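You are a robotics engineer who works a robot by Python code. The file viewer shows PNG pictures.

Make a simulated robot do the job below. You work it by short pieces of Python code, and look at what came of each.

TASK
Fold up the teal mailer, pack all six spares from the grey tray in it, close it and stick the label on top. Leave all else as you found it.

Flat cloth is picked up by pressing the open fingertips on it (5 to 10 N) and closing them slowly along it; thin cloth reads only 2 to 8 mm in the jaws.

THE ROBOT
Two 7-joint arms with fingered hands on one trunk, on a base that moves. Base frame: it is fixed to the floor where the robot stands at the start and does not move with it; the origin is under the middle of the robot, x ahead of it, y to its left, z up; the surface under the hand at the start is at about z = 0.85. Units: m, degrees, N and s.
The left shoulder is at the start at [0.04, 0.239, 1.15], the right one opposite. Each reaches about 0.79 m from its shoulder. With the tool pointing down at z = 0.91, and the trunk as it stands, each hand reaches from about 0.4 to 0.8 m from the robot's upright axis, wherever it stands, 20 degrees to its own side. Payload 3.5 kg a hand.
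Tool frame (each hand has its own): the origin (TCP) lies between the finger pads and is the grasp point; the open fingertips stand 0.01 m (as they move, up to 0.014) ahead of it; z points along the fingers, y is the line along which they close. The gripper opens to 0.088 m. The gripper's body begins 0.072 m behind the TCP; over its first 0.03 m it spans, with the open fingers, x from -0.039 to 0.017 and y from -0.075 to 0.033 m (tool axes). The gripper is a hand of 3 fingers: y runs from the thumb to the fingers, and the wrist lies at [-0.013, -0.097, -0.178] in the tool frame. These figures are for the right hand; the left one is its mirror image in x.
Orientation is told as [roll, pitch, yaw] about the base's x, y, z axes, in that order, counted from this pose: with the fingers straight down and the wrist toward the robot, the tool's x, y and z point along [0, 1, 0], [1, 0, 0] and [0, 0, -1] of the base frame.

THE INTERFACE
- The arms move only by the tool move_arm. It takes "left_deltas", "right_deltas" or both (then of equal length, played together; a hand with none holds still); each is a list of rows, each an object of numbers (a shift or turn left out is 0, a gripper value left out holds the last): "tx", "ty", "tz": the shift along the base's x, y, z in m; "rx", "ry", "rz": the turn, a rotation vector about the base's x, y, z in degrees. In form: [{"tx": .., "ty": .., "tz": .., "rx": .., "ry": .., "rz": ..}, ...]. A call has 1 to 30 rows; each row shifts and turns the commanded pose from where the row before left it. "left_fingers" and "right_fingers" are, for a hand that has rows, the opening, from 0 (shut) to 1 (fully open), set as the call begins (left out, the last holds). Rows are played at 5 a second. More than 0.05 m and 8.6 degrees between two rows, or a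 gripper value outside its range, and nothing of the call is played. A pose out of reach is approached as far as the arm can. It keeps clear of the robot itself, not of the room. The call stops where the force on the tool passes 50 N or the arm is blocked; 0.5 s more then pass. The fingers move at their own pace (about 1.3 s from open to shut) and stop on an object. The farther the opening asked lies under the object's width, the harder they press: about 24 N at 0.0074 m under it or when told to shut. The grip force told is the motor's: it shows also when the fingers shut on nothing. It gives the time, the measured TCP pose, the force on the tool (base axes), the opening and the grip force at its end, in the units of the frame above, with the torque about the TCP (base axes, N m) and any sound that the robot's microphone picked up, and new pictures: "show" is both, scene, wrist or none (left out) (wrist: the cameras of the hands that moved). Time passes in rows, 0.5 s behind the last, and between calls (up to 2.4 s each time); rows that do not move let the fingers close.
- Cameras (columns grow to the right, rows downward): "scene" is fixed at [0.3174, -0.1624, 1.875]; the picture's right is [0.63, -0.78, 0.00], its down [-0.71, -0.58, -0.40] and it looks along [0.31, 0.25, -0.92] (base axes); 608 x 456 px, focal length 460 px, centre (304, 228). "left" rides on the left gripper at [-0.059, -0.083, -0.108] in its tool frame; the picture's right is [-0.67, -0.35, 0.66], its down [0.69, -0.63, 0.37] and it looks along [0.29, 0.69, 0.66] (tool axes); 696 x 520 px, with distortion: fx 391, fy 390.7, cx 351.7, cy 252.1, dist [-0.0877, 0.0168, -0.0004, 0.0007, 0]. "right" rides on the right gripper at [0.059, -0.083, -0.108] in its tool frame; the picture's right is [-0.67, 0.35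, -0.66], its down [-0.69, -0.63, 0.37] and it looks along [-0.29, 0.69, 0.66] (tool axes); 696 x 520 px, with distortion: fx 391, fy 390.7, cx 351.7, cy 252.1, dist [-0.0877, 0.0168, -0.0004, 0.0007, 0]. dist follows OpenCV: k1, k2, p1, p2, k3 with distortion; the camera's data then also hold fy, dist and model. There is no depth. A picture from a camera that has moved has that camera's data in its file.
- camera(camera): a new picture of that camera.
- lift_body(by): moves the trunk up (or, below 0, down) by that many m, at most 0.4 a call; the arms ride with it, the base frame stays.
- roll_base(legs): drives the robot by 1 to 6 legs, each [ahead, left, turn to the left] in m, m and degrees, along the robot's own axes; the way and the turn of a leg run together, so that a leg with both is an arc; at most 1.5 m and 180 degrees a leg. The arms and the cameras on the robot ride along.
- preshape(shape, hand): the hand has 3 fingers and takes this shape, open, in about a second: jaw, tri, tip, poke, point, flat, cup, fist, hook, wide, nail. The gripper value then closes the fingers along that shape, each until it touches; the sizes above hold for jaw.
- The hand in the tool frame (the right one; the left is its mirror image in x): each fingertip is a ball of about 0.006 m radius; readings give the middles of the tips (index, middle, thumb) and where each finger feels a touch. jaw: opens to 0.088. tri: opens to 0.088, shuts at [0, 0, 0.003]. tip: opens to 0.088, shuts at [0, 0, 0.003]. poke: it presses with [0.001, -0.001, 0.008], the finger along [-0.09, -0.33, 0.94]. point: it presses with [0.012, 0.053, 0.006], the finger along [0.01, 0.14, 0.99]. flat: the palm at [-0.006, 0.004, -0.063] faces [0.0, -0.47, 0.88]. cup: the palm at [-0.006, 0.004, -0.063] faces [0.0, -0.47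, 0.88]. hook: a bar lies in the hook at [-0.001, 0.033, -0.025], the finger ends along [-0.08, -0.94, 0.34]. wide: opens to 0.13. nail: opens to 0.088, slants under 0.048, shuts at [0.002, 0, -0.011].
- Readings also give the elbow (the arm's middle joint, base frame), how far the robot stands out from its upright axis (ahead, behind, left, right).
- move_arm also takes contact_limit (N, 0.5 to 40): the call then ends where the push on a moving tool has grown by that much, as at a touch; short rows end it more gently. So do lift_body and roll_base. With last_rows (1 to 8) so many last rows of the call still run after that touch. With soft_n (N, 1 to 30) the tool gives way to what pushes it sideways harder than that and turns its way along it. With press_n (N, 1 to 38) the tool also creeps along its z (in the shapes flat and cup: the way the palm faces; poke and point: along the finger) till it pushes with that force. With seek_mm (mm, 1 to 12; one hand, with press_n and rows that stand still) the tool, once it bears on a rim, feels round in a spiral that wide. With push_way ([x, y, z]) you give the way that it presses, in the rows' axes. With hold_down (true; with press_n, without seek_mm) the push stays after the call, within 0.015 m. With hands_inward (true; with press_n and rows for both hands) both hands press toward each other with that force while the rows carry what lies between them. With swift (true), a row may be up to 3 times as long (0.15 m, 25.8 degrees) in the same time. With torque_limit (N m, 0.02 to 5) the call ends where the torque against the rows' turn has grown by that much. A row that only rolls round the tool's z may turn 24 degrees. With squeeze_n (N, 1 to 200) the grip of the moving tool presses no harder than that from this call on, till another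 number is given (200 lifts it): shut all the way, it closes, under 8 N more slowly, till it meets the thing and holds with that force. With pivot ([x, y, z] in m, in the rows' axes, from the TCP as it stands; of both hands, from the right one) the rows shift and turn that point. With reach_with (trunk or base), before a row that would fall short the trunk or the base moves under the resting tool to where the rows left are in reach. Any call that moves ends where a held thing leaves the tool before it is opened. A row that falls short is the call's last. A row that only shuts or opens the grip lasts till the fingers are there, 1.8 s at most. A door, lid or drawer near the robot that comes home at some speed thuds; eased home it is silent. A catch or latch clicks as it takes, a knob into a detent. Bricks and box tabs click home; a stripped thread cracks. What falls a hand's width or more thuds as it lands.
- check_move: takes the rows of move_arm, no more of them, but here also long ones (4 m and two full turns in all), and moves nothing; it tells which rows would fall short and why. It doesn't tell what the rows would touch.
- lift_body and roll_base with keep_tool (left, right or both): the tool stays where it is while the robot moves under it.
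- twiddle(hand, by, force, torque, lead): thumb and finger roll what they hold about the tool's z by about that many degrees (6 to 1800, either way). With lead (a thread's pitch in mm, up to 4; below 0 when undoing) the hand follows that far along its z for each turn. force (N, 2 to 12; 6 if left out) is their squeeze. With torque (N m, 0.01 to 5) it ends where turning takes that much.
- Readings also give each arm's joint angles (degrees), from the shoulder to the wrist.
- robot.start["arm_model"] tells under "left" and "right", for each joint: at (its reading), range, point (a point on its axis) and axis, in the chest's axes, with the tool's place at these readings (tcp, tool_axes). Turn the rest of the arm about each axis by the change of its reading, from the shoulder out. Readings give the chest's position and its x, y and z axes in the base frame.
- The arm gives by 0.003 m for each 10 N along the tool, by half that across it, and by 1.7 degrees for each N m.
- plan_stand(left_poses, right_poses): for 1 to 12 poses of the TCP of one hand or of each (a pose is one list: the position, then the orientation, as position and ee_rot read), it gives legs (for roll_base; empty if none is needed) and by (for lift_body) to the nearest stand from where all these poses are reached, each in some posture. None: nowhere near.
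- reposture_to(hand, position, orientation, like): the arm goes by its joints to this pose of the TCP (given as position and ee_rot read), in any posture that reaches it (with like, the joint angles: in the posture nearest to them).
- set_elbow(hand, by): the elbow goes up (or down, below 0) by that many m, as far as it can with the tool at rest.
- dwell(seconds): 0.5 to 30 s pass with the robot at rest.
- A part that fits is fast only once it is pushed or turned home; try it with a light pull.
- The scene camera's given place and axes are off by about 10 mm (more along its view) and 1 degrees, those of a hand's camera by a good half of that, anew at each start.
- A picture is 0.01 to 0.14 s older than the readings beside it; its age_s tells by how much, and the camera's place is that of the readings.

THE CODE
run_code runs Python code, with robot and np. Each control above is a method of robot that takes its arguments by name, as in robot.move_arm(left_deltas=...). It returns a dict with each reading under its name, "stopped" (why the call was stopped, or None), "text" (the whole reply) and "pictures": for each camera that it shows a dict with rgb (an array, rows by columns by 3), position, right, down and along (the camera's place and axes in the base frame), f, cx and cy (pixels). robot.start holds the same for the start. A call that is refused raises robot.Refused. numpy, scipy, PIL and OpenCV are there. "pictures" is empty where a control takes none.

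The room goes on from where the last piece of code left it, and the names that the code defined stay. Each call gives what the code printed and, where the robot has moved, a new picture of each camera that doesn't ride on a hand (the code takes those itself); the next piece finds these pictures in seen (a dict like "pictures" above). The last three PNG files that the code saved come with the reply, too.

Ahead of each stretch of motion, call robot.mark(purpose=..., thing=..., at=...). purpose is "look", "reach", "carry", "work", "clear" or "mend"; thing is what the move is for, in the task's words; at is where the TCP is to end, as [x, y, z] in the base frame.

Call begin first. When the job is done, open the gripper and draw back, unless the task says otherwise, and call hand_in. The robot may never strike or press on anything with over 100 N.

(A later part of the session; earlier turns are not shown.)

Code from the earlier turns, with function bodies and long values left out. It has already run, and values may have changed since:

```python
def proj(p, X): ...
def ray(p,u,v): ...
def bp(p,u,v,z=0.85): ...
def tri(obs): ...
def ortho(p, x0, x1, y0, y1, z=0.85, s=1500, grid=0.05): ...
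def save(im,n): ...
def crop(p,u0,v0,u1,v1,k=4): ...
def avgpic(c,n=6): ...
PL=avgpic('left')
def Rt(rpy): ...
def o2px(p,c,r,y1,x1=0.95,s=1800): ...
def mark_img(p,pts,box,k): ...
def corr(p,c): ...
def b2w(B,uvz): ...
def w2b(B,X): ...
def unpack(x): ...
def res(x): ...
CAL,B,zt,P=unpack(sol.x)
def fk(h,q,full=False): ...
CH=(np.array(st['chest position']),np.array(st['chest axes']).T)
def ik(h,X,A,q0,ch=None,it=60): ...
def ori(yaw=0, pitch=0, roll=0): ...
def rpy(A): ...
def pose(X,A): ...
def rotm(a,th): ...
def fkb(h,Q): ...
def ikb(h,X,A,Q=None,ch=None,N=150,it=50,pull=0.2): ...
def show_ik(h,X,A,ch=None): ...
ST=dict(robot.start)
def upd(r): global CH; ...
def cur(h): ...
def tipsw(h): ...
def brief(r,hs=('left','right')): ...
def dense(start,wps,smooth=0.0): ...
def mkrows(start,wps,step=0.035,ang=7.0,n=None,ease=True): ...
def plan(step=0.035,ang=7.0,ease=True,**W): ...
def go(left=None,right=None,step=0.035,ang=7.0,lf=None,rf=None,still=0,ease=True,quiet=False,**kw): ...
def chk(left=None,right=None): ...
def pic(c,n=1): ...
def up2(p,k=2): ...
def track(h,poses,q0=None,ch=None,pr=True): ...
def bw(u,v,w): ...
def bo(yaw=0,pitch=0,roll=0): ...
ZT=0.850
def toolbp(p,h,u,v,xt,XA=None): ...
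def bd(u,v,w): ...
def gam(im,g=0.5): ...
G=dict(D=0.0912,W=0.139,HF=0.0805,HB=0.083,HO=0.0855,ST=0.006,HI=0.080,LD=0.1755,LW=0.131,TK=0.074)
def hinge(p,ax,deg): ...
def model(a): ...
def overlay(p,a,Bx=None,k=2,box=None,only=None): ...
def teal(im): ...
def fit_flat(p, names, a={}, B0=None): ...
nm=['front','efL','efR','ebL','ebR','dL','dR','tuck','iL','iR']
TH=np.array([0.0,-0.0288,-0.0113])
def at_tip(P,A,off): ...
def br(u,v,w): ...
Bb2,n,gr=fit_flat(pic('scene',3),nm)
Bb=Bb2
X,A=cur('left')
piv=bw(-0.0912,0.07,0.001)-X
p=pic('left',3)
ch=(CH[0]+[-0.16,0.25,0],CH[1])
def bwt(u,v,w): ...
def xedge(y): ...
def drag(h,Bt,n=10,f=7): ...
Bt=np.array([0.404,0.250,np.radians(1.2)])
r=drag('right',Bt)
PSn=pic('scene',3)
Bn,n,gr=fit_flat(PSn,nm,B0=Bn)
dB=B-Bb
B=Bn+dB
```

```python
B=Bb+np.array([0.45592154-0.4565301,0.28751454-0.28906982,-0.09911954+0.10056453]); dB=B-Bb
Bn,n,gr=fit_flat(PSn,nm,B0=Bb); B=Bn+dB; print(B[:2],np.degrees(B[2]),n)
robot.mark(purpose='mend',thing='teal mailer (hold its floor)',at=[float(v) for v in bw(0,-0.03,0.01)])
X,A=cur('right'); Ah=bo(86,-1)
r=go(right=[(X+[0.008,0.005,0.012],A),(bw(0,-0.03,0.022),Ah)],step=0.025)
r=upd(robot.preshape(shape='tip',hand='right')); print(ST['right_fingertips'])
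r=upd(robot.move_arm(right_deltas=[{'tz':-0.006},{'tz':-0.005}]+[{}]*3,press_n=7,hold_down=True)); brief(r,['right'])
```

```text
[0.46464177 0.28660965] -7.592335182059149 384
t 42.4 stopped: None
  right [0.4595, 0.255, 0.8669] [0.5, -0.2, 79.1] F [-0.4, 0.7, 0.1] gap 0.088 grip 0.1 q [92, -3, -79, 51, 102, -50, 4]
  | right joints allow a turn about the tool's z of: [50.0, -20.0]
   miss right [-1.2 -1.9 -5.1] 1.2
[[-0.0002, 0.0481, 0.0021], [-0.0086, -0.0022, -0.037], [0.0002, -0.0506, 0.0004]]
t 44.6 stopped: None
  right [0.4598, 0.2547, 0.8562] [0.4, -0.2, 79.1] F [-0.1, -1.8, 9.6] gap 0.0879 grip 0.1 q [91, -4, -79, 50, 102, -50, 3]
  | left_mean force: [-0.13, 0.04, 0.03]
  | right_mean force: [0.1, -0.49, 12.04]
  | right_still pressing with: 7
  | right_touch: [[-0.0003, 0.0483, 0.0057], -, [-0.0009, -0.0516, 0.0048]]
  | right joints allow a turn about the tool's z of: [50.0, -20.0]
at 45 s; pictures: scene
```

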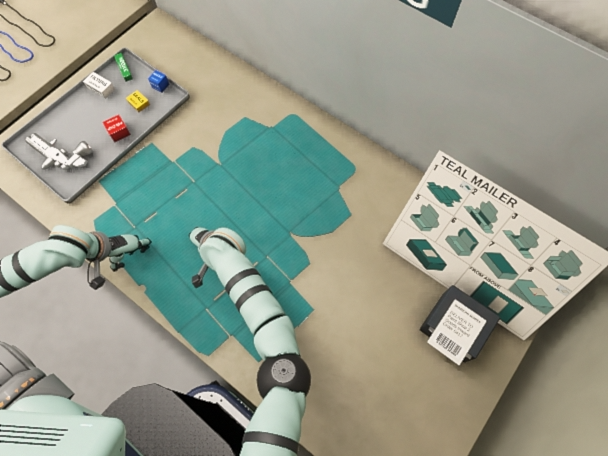

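```python
robot.mark(purpose='work',thing='teal mailer (draw its front wall over the table edge)',at=[0.404,0.22,0.857])
X0,A0=cur('right')
r=drag('right',Bt,n=10,f=6)
def track_blank(B0,a={},names=None):
    p=pic('scene',3); best=None
    for b0 in B0:
        try:
            Bn,n,gr=fit_flat(p,names or nm,a,B0=b0); Bn,n,gr=fit_flat(p,names or nm,a,B0=Bn)
            if best is None or n>best[1]: best=(Bn,n)
        except Exception as e: pass
    return p,best
PSn,(Bn,n)=track_blank([B+(Bt-B)*t for t in (1,0.8,0.6,0.3,0)]); print(Bn,n)
B=Bn+dB; print(B[:2],np.degrees(B[2]))
save(overlay(PSn,{},k=3,box=(40,80,400,400)),'a.png')
```

```text
every row is in reach
t 47.3 stopped: None
  right [0.4035, 0.2177, 0.8598] [0.3, -0.1, 87.7] F [1.5, 1.1, 5.6] gap 0.0848 grip 0.2 q [89, 7, -82, 74, 96, -49, 9]
  | right_still pressing with: 6
  | right_touch: [[-0.0002, 0.0486, 0.0058], -, [0.0007, -0.0504, 0.0059]]
  | right joints allow a turn about the tool's z of: [90.0, -50.0]
[ 0.43819039  0.26922511 -0.11714851] 377
[0.43758183 0.26766983] -6.629323110930933
at 47 s; pictures: scene, a.png
```

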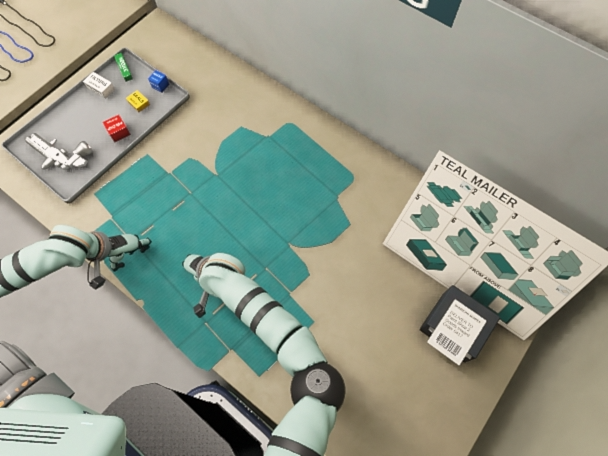

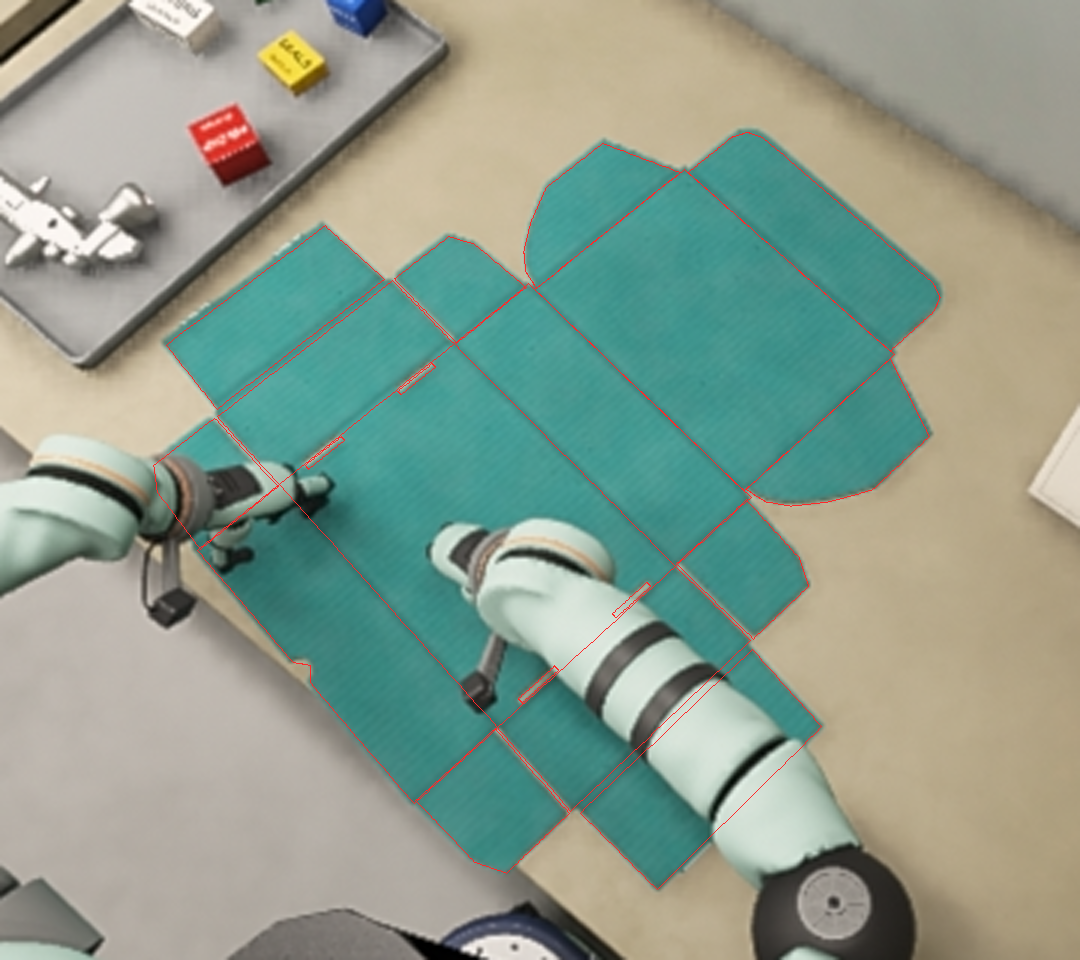

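```python
Bt=B+np.array([-0.034,-0.008,np.radians(4)])
robot.mark(purpose='work',thing='teal mailer (draw its front wall over the table edge)',at=[0.373,0.207,0.858])
r=drag('right',Bt,n=14,f=9)
PSn,(Bn,n)=track_blank([B+(Bt-B)*t for t in (1,0.7,0.4,0)]); print(Bn,n)
print('moved',Bn+dB-B)
B=Bn+dB; print(B[:2],np.degrees(B[2]), w2b(B,tipsw('right')).round(4))
save(overlay(PSn,{},k=3,box=(40,80,400,400)),'a.png')
```

```text
every row is in reach
t 50.8 stopped: None
  right [0.3753, 0.2075, 0.8575] [0.2, -0.5, 91.7] F [5.0, -0.6, 11.9] gap 0.087 grip 0.0 q [88, 10, -83, 82, 94, -49, 11]
  | right_still pressing with: 9
  | right_touch: [[-0.0004, 0.0484, 0.0058], -, [-0.0017, -0.0513, 0.0048]]
  | right joints allow a turn about the tool's z of: [100.0, -60.0]
[ 0.43389889  0.26752108 -0.11283519] 378
moved [-0.00429151 -0.00170404  0.00431331]
[0.43329033 0.2659658 ] -6.382188621266068 [[-0.0585 -0.0166  0.8563]
 [-0.0419 -0.0666  0.8979]
 [-0.0425 -0.1156  0.8563]]
at 51 s; pictures: scene, a.png
```

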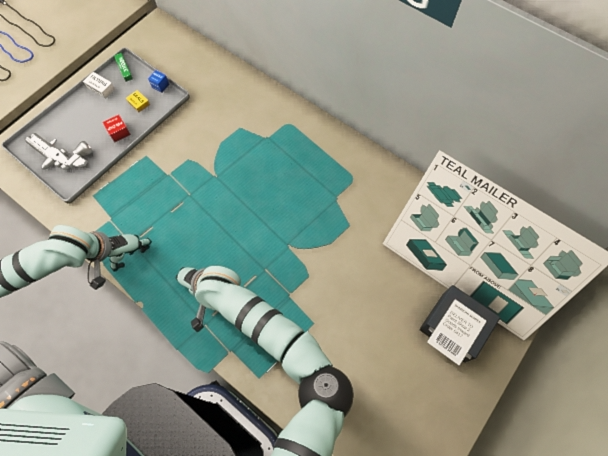

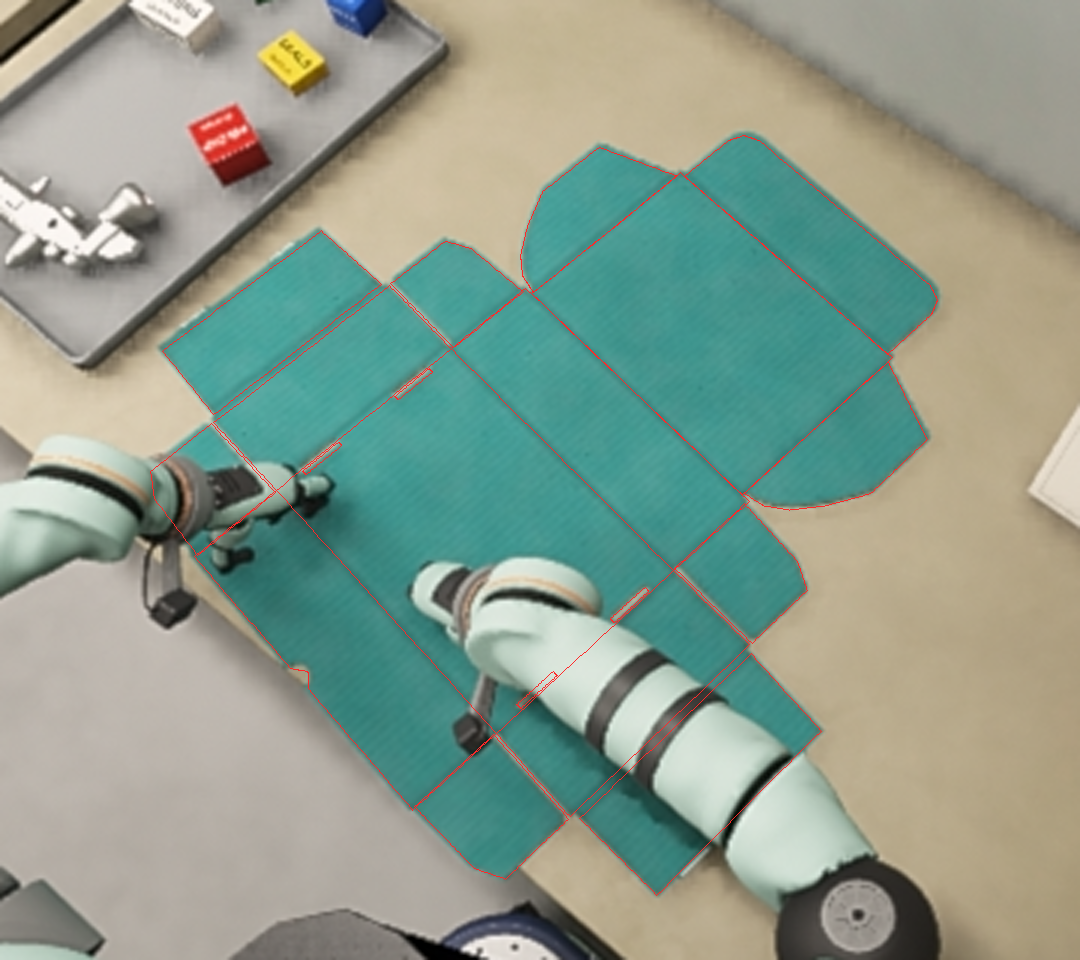

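```python
robot.mark(purpose='reach',thing='teal mailer front wall',at=[float(v) for v in bw(-0.15,-0.12,0.0)])
r=upd(robot.roll_base(legs=[[-0.16,0.25,0]],keep_tool='both')); brief(r); print(ST['robot x, y, heading'],CH)
PSn,(Bn,n)=track_blank([B]); print(Bn+dB-B,n); B=Bn+dB
TR=np.array([0.0,-0.0288,-0.0113])
track('left',[cur('left'),(bw(0,0.03,0.03),bo(-86,-1))])
for yw in (0,20):
  track('right',[cur('right'),at_tip(bw(-0.19,-0.12,0.02),bo(yw,-15),TR),at_tip(bw(-0.165,-0.12,-0.012),bo(yw,-15),TR),at_tip(bw(-0.10,-0.12,0.065),bo(yw/2,-15),TR),at_tip(bw(-0.055,-0.12,0.06),bo(0,-15),TR)])
```

```text
t 57.9 stopped: None
  left [0.3305, 0.3733, 0.8606] [0.0, 8.5, -7.1] F [0.4, -1.0, -0.3] gap 0.0443 grip 0.0 q [44, 33, -34, 111, 70, -117, 85]
  right [0.3723, 0.2071, 0.8594] [0.3, 0.0, 92.0] F [1.9, -0.5, 8.7] gap 0.0866 grip 0.0 q [76, 40, -70, 76, 125, -65, -34]
  | right_still pressing with: 9
  | right_touch: [[0.0001, 0.0506, 0.0061], -, [0.001, -0.0506, 0.0059]]
[-0.1628, 0.2541, -0.0] (array([-0.1461,  0.2516,  1.1478]), array([[ 9.897e-01,  2.000e-04,  1.433e-01],
       [-2.000e-04,  1.000e+00,  0.000e+00],
       [-1.433e-01,  0.000e+00,  9.897e-01]]))
[-3.76996816e-04 -3.78334041e-05 -9.77341455e-04] 373
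   [0.33  0.373 0.861] [  45   35  -36  111   70 -114   85] err 0.0 mar 33 elb [0.11 0.62 0.96]
   [0.436 0.296 0.88 ] [ 71  21 -34  49 111 -96 -36] err 0.0 mar 44 elb [0.19 0.51 1.04]
   [0.372 0.207 0.859] [ 74  39 -66  75 123 -69 -33] err 0.0 mar 41 elb [ 0.19 -0.09  1.07]
   [0.261 0.165 0.867] [  35   28  -52  130   36 -130  114] err 0.0 mar 14 elb [ 0.06 -0.09  0.9 ]
   [0.286 0.162 0.835] [  36   30  -54  123   30 -118  111] err 0.0 mar 21 elb [ 0.06 -0.1   0.91]
   [0.351 0.154 0.912] [  45   28  -41  119   43 -122  103] err 0.0 mar 25 elb [ 0.11 -0.08  0.94]
   [0.395 0.149 0.907] [  50   30  -41  109   41 -111   98] err 0.0 mar 35 elb [ 0.12 -0.09  0.96]
   [0.372 0.207 0.859] [ 74  39 -66  75 123 -69 -33] err 0.0 mar 41 elb [ 0.19 -0.09  1.07]
   [0.261 0.175 0.867] [  41   41  -56  133   35 -103   98] err 0.0 mar 11 elb [ 0.08 -0.15  0.95]
   [0.285 0.172 0.835] [ 41  42 -58 126  30 -92  94] err 0.0 mar 18 elb [ 0.08 -0.15  0.95]
   [0.351 0.16  0.912] [  50   37  -47  120   46 -107   98] err 0.0 mar 24 elb [ 0.12 -0.12  0.98]
   [0.395 0.149 0.907] [  52   33  -45  109   44 -110  102] err 0.0 mar 35 elb [ 0.13 -0.1   0.98]
at 58 s; pictures: scene
```

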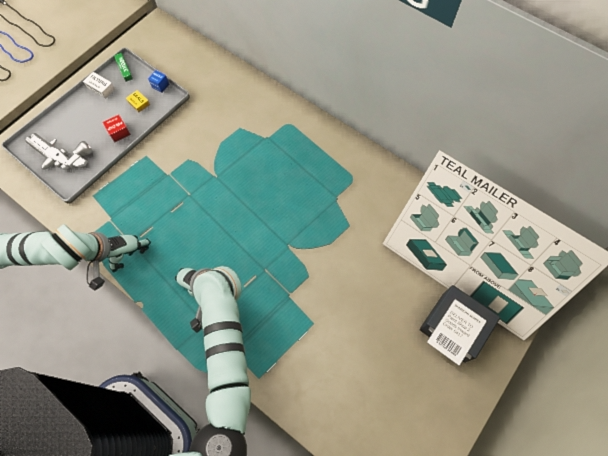

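```python
robot.mark(purpose='reach',thing='teal mailer front wall',at=[float(v) for v in at_tip(bw(-0.187,-0.12,0.015),bo(15,-15),TR)[0]])
r=upd(robot.preshape(shape='nail',hand='right'))
XR,AR=cur('right');XL,AL=cur('left')
AhL=bo(-86,-1)
r=go(left=[(XL+[0.01,-0.01,0.02],AL),(bw(0,0.03,0.035),bo(-75,0)),(bw(0,0.03,0.02),AhL)],right=[(XR+[-0.005,0,0.025],AR),at_tip(bw(-0.187,-0.12,0.03),bo(20,-12),TR),at_tip(bw(-0.187,-0.12,0.015),bo(15,-15),TR)],lf=1.0,rf=0.5,ang=8)
robot.mark(purpose='work',thing='teal mailer (hold its floor)',at=[float(v) for v in bw(0,0.03,0.008)])
r=upd(robot.move_arm(left_deltas=[{'tz':-0.006},{'tz':-0.004}]+[{}]*4,press_n=10,hold_down=True)); brief(r,['left'])
print(w2b(B,tipsw('left')).round(4),w2b(B,tipsw('right')).round(4),ST['right_fingertips'])
pR=pic('right',3);pL=pic('left',3); save(overlay(pR,{}),'a.png'); save(overlay(pL,{}),'b.png')
```

```text
t 62.7 stopped: None
  left [0.4362, 0.2964, 0.8701] [0.2, -1.3, -92.3] F [0.3, -0.3, 0.2] gap 0.088 grip 0.1 q [68, 18, -26, 50, 105, -99, -35]
  right [0.2648, 0.1739, 0.8586] [-0.2, -14.8, 8.8] F [0.5, -0.4, -0.4] gap 0.0438 grip 0.0 q [52, 45, -70, 132, 39, -108, 116]
  | left joints allow a turn about the tool's z of: [10.0, -180.0]
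  | right joints allow a turn about the tool's z of: [70.0, -190.0]
   miss left [-0.1  0.7  0.1] 0.4
   miss right [ 0.8  1.7 -2.9] 0.3
t 64.4 stopped: None
  left [0.4359, 0.294, 0.8583] [0.2, -0.9, -92.1] F [-1.3, -0.7, 8.9] gap 0.0866 grip 0.1 q [68, 17, -26, 48, 104, -98, -37]
  | left_mean force: [0.35, -0.7, 11.46]
  | left_still pressing with: 10
  | left_touch: [[-0.0003, 0.0484, 0.0066], -, [-0.0001, -0.0508, 0.0052]]
  | right_mean force: [0.07, 0.12, -0.25]
  | left joints allow a turn about the tool's z of: [10.0, -170.0]
[[ 0.004  -0.0213  0.8574]
 [ 0.0071  0.0323  0.8972]
 [-0.0033  0.0788  0.8562]] [[-0.1365 -0.1047  0.8759]
 [-0.17   -0.1214  0.8962]
 [-0.1882 -0.1205  0.8622]] [[0.0008, 0.0273, -0.0109], [-0.0065, -0.003, -0.0399], [-0.0007, -0.0284, -0.0114]]
at 64 s; pictures: scene, a.png, b.png
```

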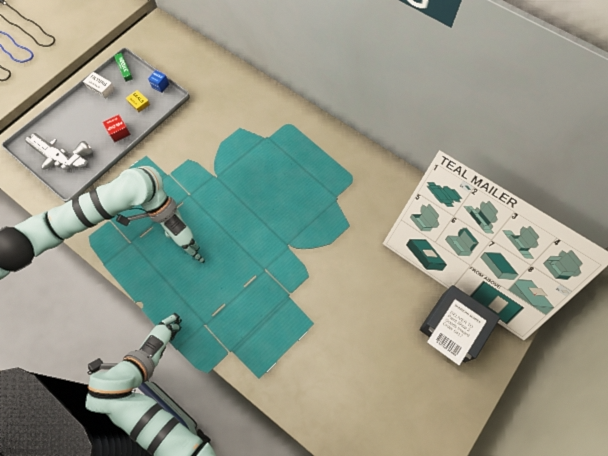

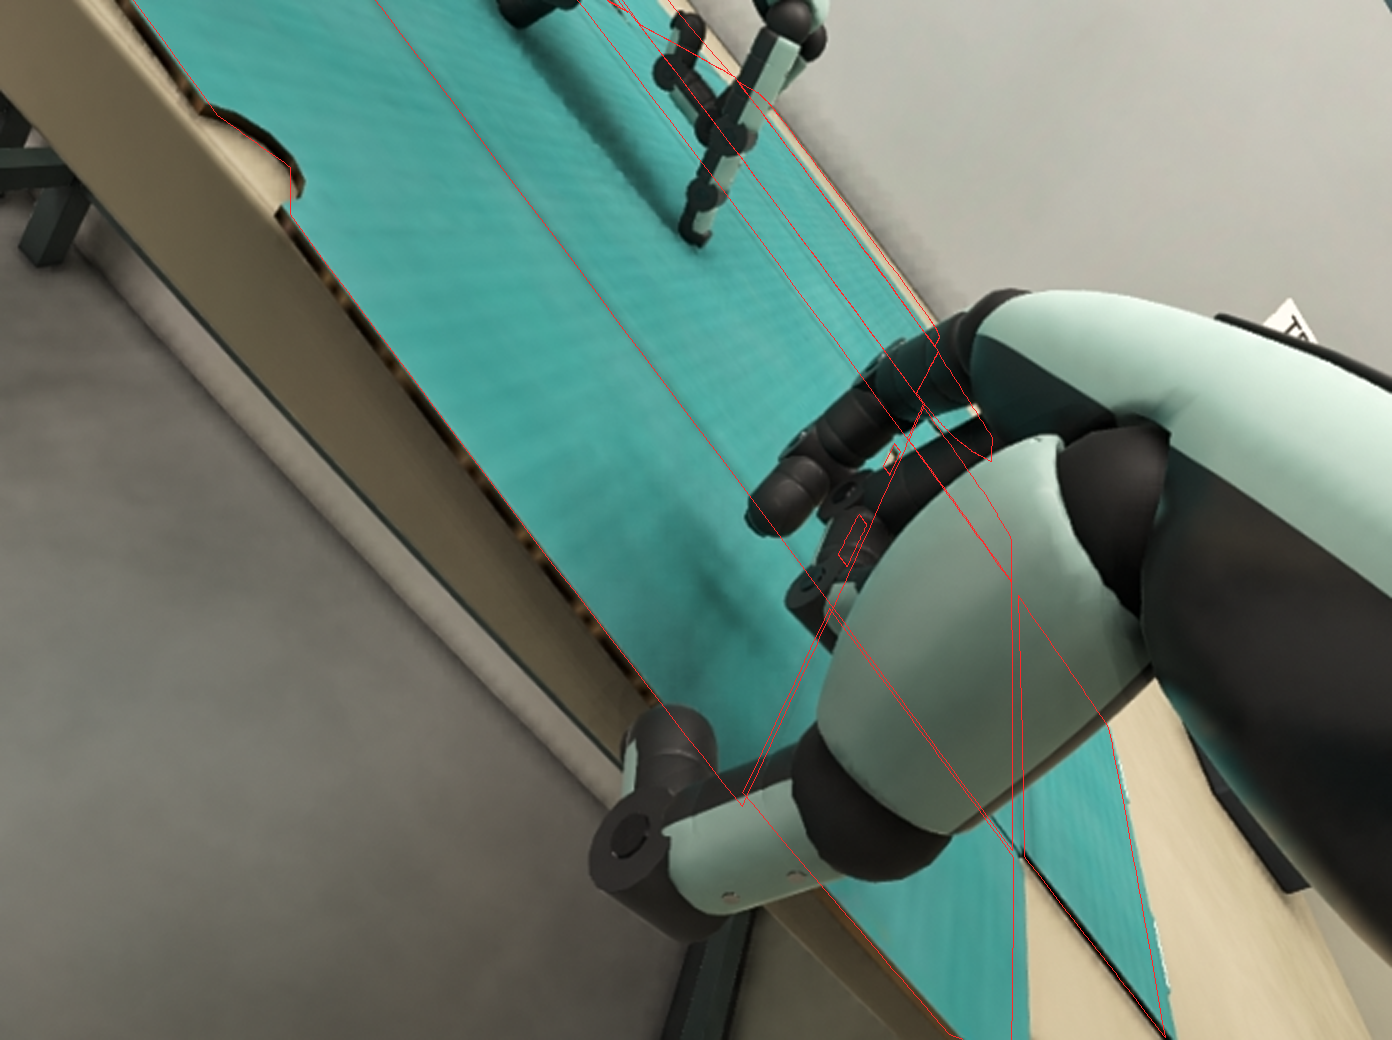

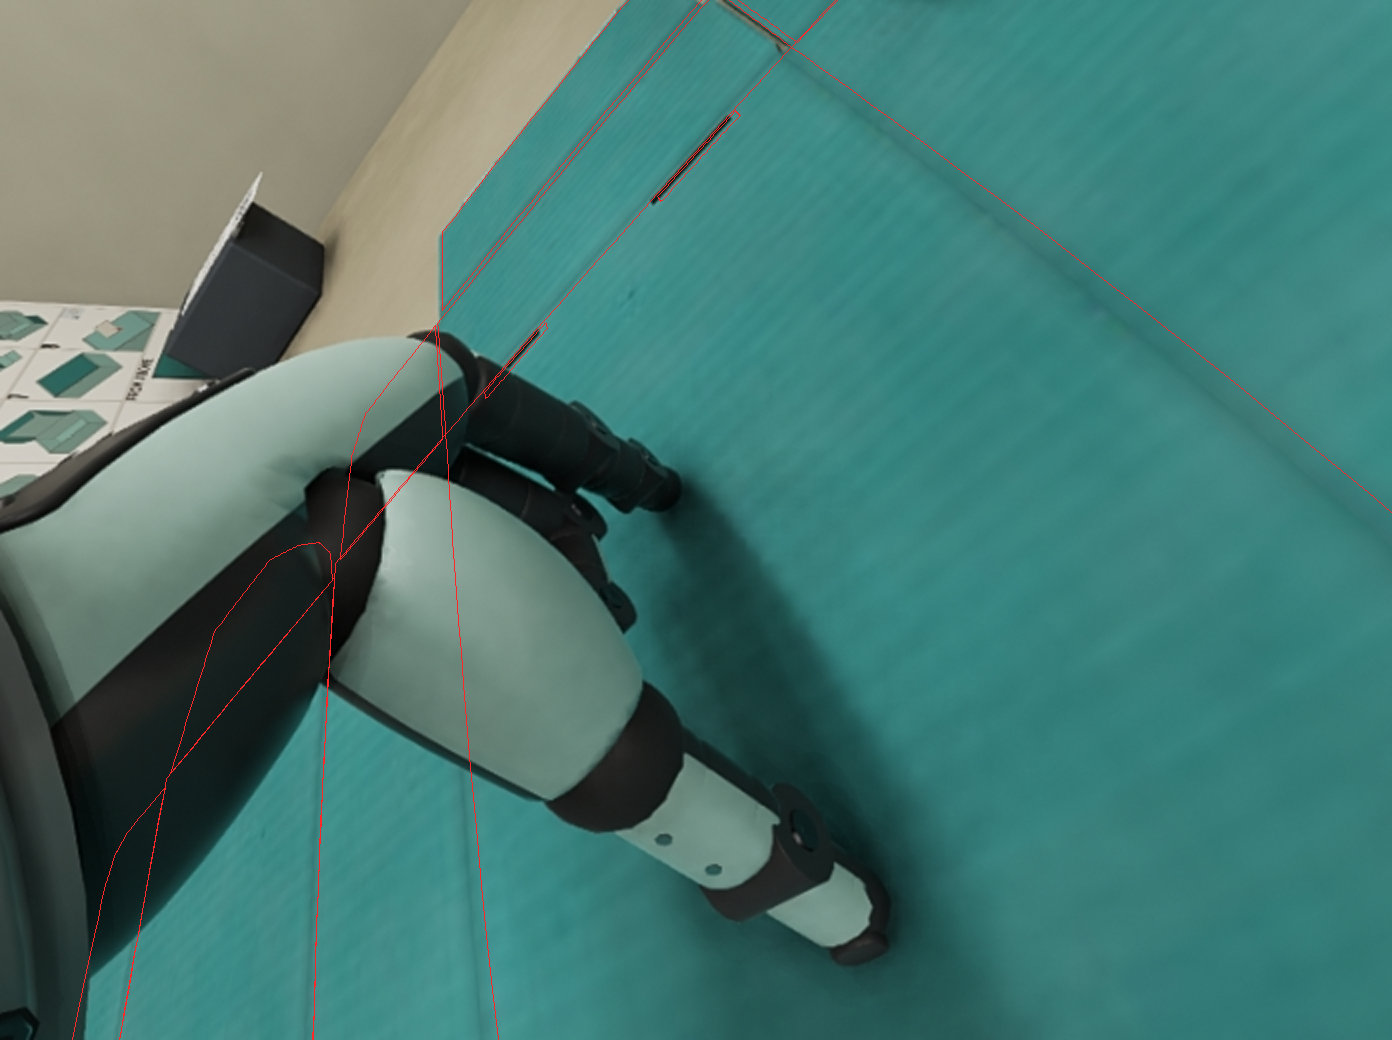

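```python
def arcF(th,r,v,off=0.007):
    t=np.radians(th); return bw(-G['D']-r*np.cos(t)-off*np.sin(t),v,0.001+r*np.sin(t)-off*np.cos(t))
A=bo(12,-28)
r=go(right=[at_tip(bw(-0.186,-0.12,-0.008),A,TR),at_tip(bw(-0.166,-0.12,-0.0095),A,TR)],step=0.012,ang=6,contact_limit=3)
print(w2b(B,tipsw('right')).round(4))
if not r['stopped']:
    robot.mark(purpose='work',thing='teal mailer front wall',at=[float(v) for v in at_tip(arcF(118,0.066,-0.11),bo(0,-5),TR)[0]])
    W=[at_tip(arcF(th,np.interp(th,[0,10,45],[0.075,0.074,0.067]),-0.12),bo(12-th*0.1,-28+th*0.2),TR) for th in range(0,51,5)]
    r=go(right=W,step=0.010,still=3)
pR=pic('right',3);pL=pic('left',3); save(overlay(pR,{'f':50}),'a.png'); save(overlay(pL,{'f':50}),'b.png')
```

```text
t 66.3 stopped: None
  right [0.2856, 0.168, 0.8434] [0.0, -28.1, 5.5] F [-0.8, 0.0, 0.1] gap 0.0438 grip 0.1 q [50, 44, -76, 128, 16, -104, 122]
  | left_still pressing with: 10
  | left_touch: [[0.0001, 0.0491, 0.0067], -, [-0.0012, -0.0514, 0.0055]]
  | right joints allow a turn about the tool's z of: [80.0, -200.0]
   miss right [ 0.5 -0.3 -0.6] 0.1
[[-0.117  -0.1091  0.8659]
 [-0.155  -0.1246  0.8772]
 [-0.165  -0.1208  0.8401]]
t 69.0 stopped: None
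  right [0.3113, 0.1633, 0.8951] [-0.1, -18.4, 0.4] F [-3.0, -2.9, -3.5] gap 0.0438 grip 0.1 q [54, 42, -62, 128, 44, -115, 119]
  | left_mean force: [3.65, 0.67, 10.92]
  | left_still pressing with: 10
  | left_touch: [[-0.0011, 0.0508, 0.0043], -, [-0.0018, -0.0531, 0.0057]]
  | right_mean force: [-3.26, -1.86, -3.61]
  | right_touch: [-, -, [0.0001, -0.0243, -0.0147]]
  | right joints allow a turn about the tool's z of: [60.0, -80.0]
   miss right [-0.3  0.7 -0.9] 0.5
at 70 s; pictures: scene, a.png, b.png
```

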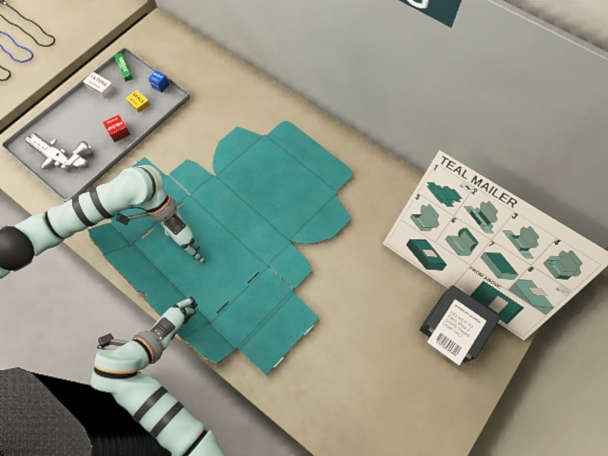

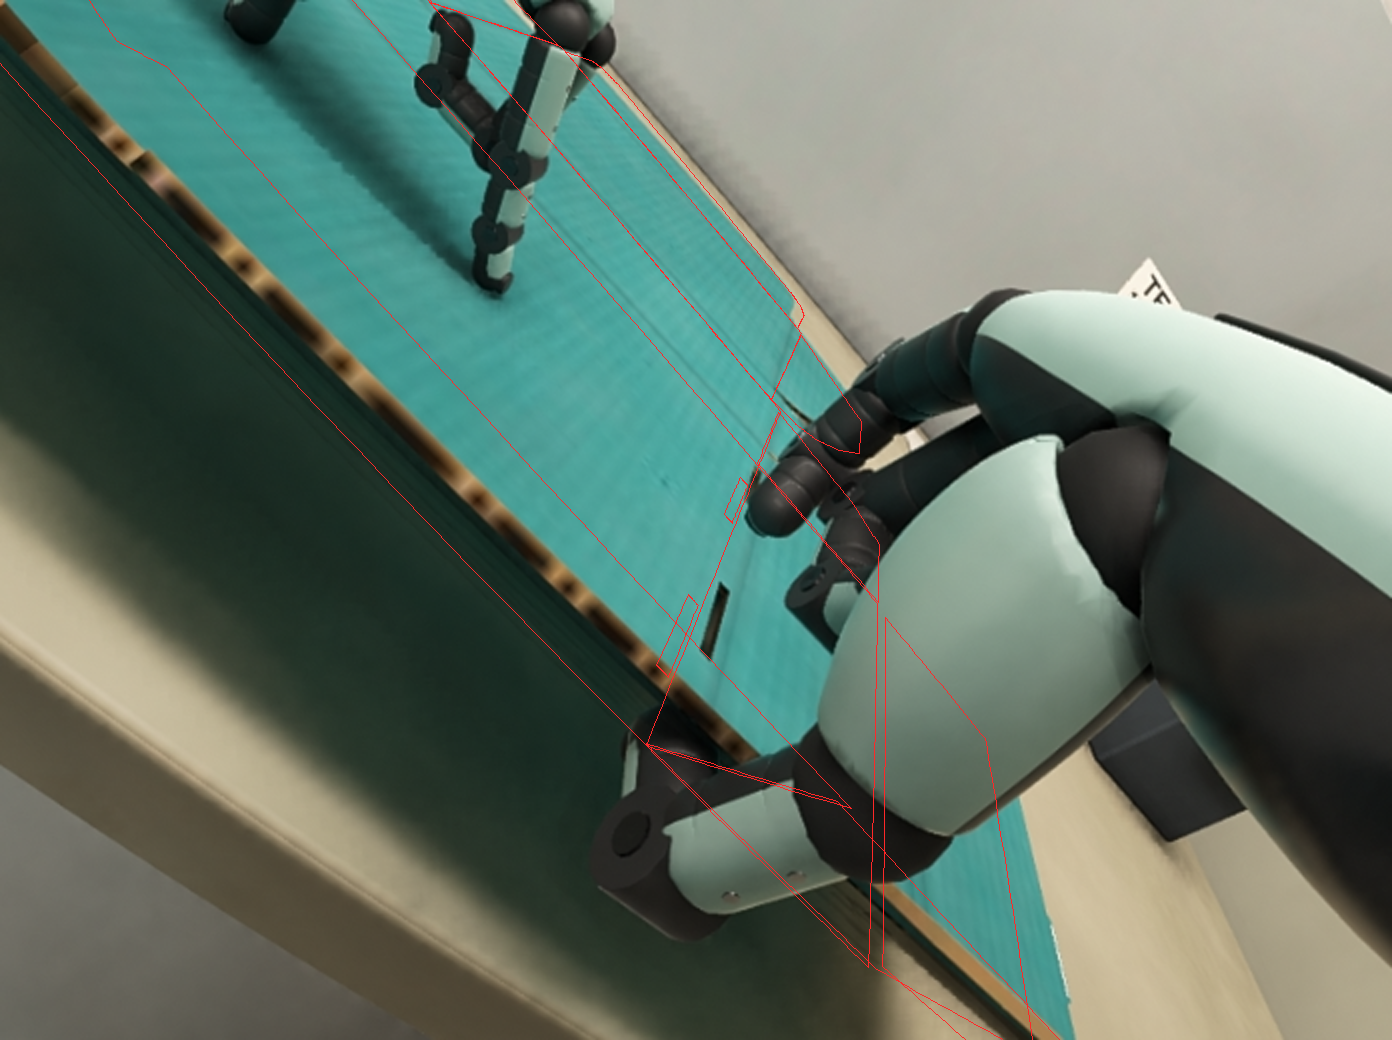

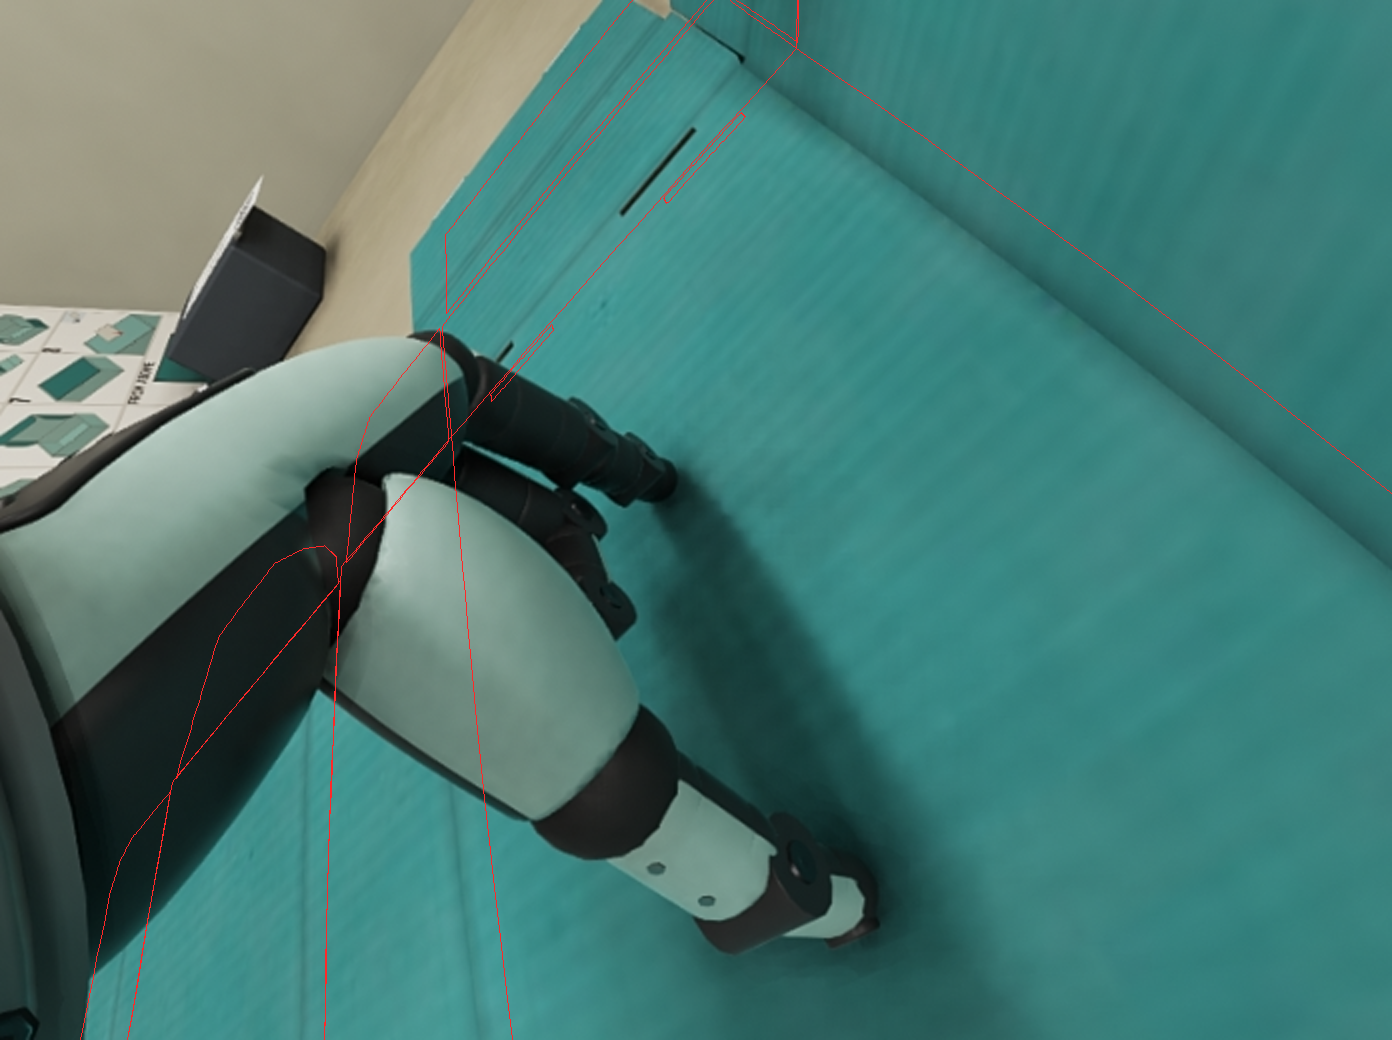

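```python
print(ST['left_position'],ST['left_finger_gap'])
r=upd(robot.move_arm(left_deltas=[{}]*4,press_n=17,hold_down=True)); brief(r,['left','right'])
pR=pic('right',3);pL=pic('left',3);pS=pic('scene',3)
# floor pose from slot ends and corner in the left camera
save(overlay(pL,{'f':50}),'b.png'); save(overlay(pS,{'f':50},k=3,box=(40,80,400,400)),'a.png')
```

```text
[0.4362, 0.2939, 0.86] 0.0792
t 72.9 stopped: None
  left [0.4368, 0.295, 0.8591] [0.3, -0.4, -92.3] F [2.2, 0.0, 16.3] gap 0.0791 grip 0.1 q [68, 17, -27, 48, 104, -98, -37]
  right [0.3118, 0.1635, 0.8954] [0.0, -18.6, 0.3] F [-1.8, -1.6, -4.5] gap 0.0438 grip 0.0 q [54, 42, -62, 128, 43, -115, 119]
  | left_mean force: [2.41, 0.07, 14.73]
  | left_still pressing with: 17
  | left_touch: [[-0.0009, 0.0516, 0.0061], -, [-0.0025, -0.0541, 0.0061]]
  | right_mean force: [-1.6, -1.77, -4.68]
  | right_touch: [-, -, [0.0005, -0.0258, -0.0135]]
  | left joints allow a turn about the tool's z of: [10.0, -170.0]
at 74 s; pictures: scene, b.png, a.png
```

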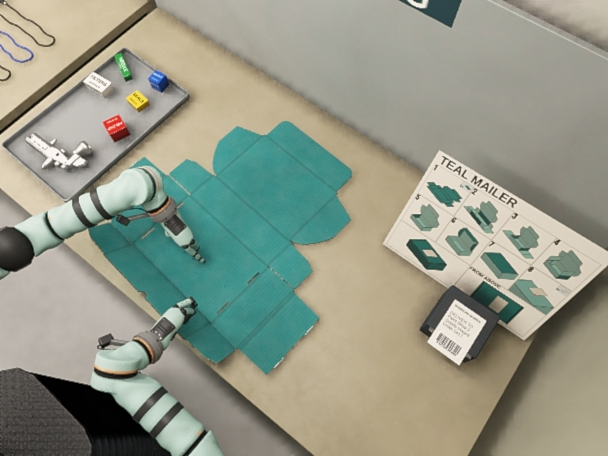

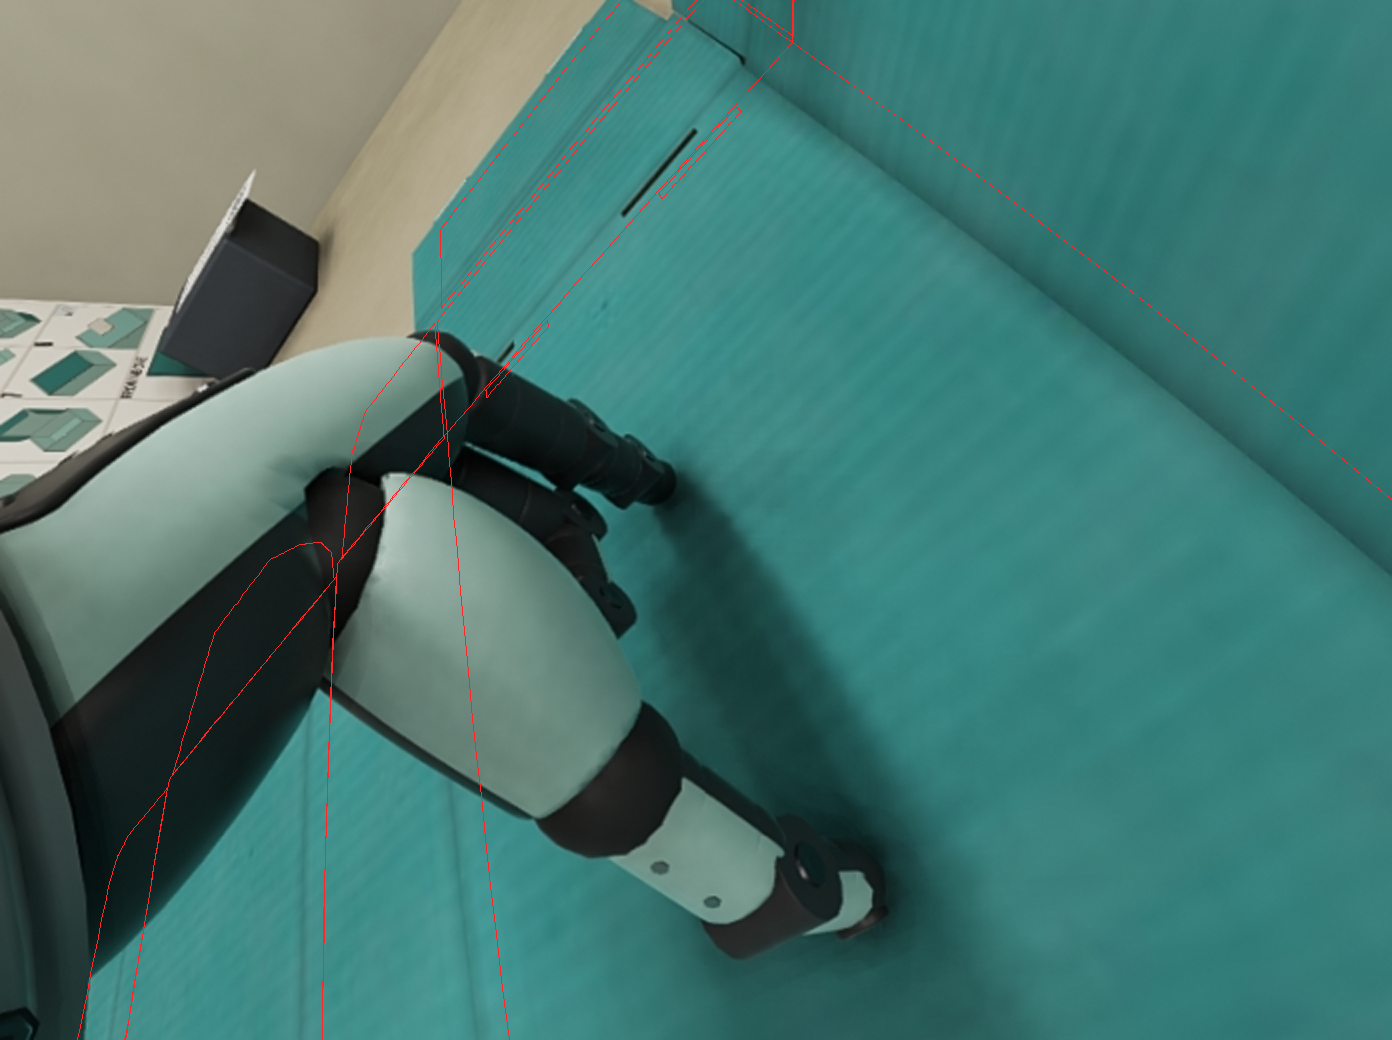

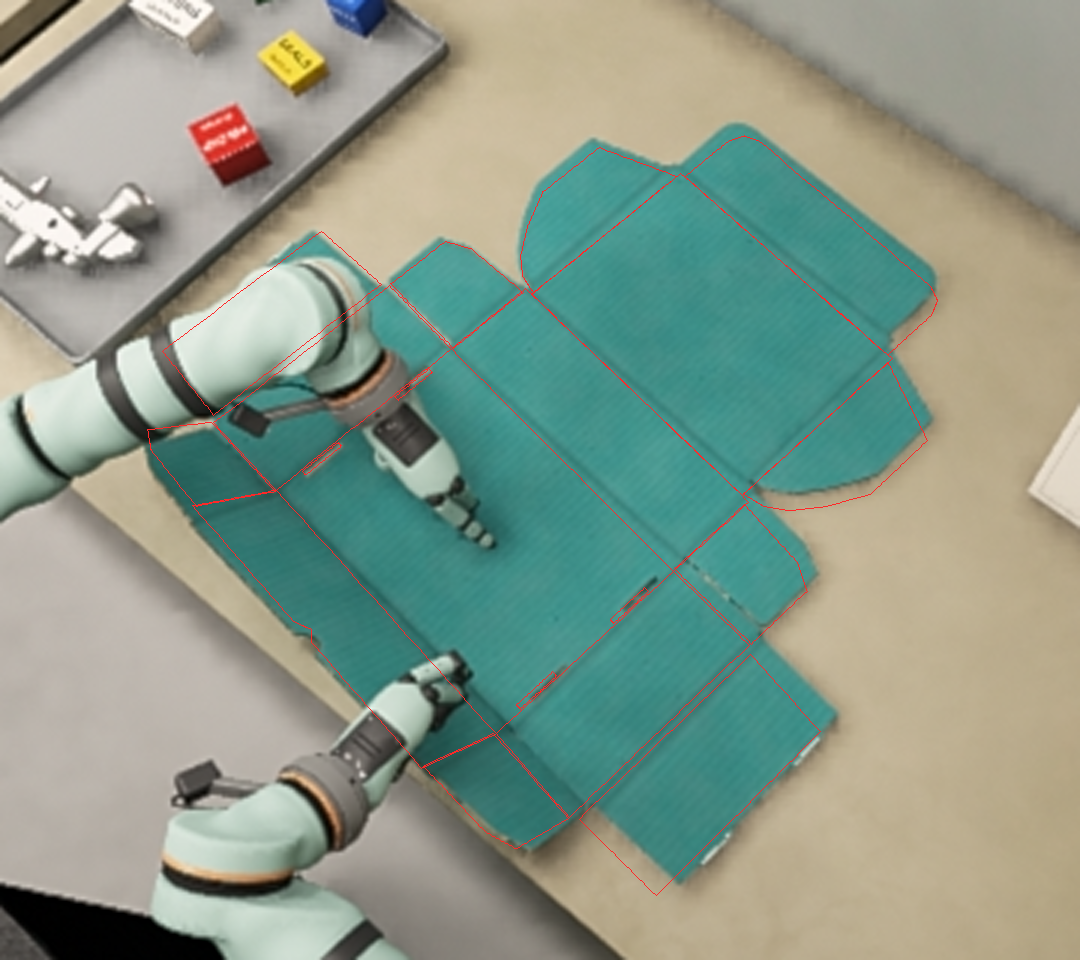

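```python
Bn,n,gr=fit_flat(pS,['ebL','dL','dR','tuck'],B0=B-dB+[0.004,0.002,0.03]); print(Bn+dB-B,n); B=Bn+dB
print(w2b(B,tipsw('right')).round(4),w2b(B,tipsw('left')).round(4))
W=[at_tip(arcF(th,np.interp(th,[50,70],[0.067,0.068]),np.interp(th,[50,80],[-0.12,-0.06])),bo(np.interp(th,[50,90],[5,-5]),-28+th*0.2),TR) for th in range(55,91,5)]
r=go(right=W,step=0.010,still=3)
pR=pic('right',3);pL=pic('left',3);pS=pic('scene',3)
save(overlay(pL,{'f':90}),'b.png'); save(overlay(pS,{'f':90},k=3,box=(40,80,400,400)),'a.png')
```

```text
[ 0.00790693 -0.00459913  0.04144887] 167
[[-0.0995 -0.1042  0.9144]
 [-0.1368 -0.1144  0.9323]
 [-0.1522 -0.1097  0.8971]] [[-0.0054 -0.0169  0.8582]
 [ 0.001   0.0367  0.898 ]
 [-0.0088  0.0818  0.8596]]
t 79.1 stopped: None
  right [0.3685, 0.2022, 0.9146] [0.2, -9.7, -9.1] F [-4.6, -2.2, -0.8] gap 0.0438 grip 0.2 q [64, 30, -55, 108, 60, -123, 122]
  | left_mean force: [2.67, -1.38, 16.58]
  | left_still pressing with: 17
  | left_touch: [[-0.0007, 0.0506, 0.0061], -, [-0.0026, -0.0528, 0.0058]]
  | right_mean force: [-3.88, -2.27, -0.57]
  | right_touch: [-, -, [0.0012, -0.0238, -0.0113]]
  | right joints allow a turn about the tool's z of: [30.0, -320.0]
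   miss right [-0.1 -1.5  1.7] 0.4
at 80 s; pictures: scene, b.png, a.png
```

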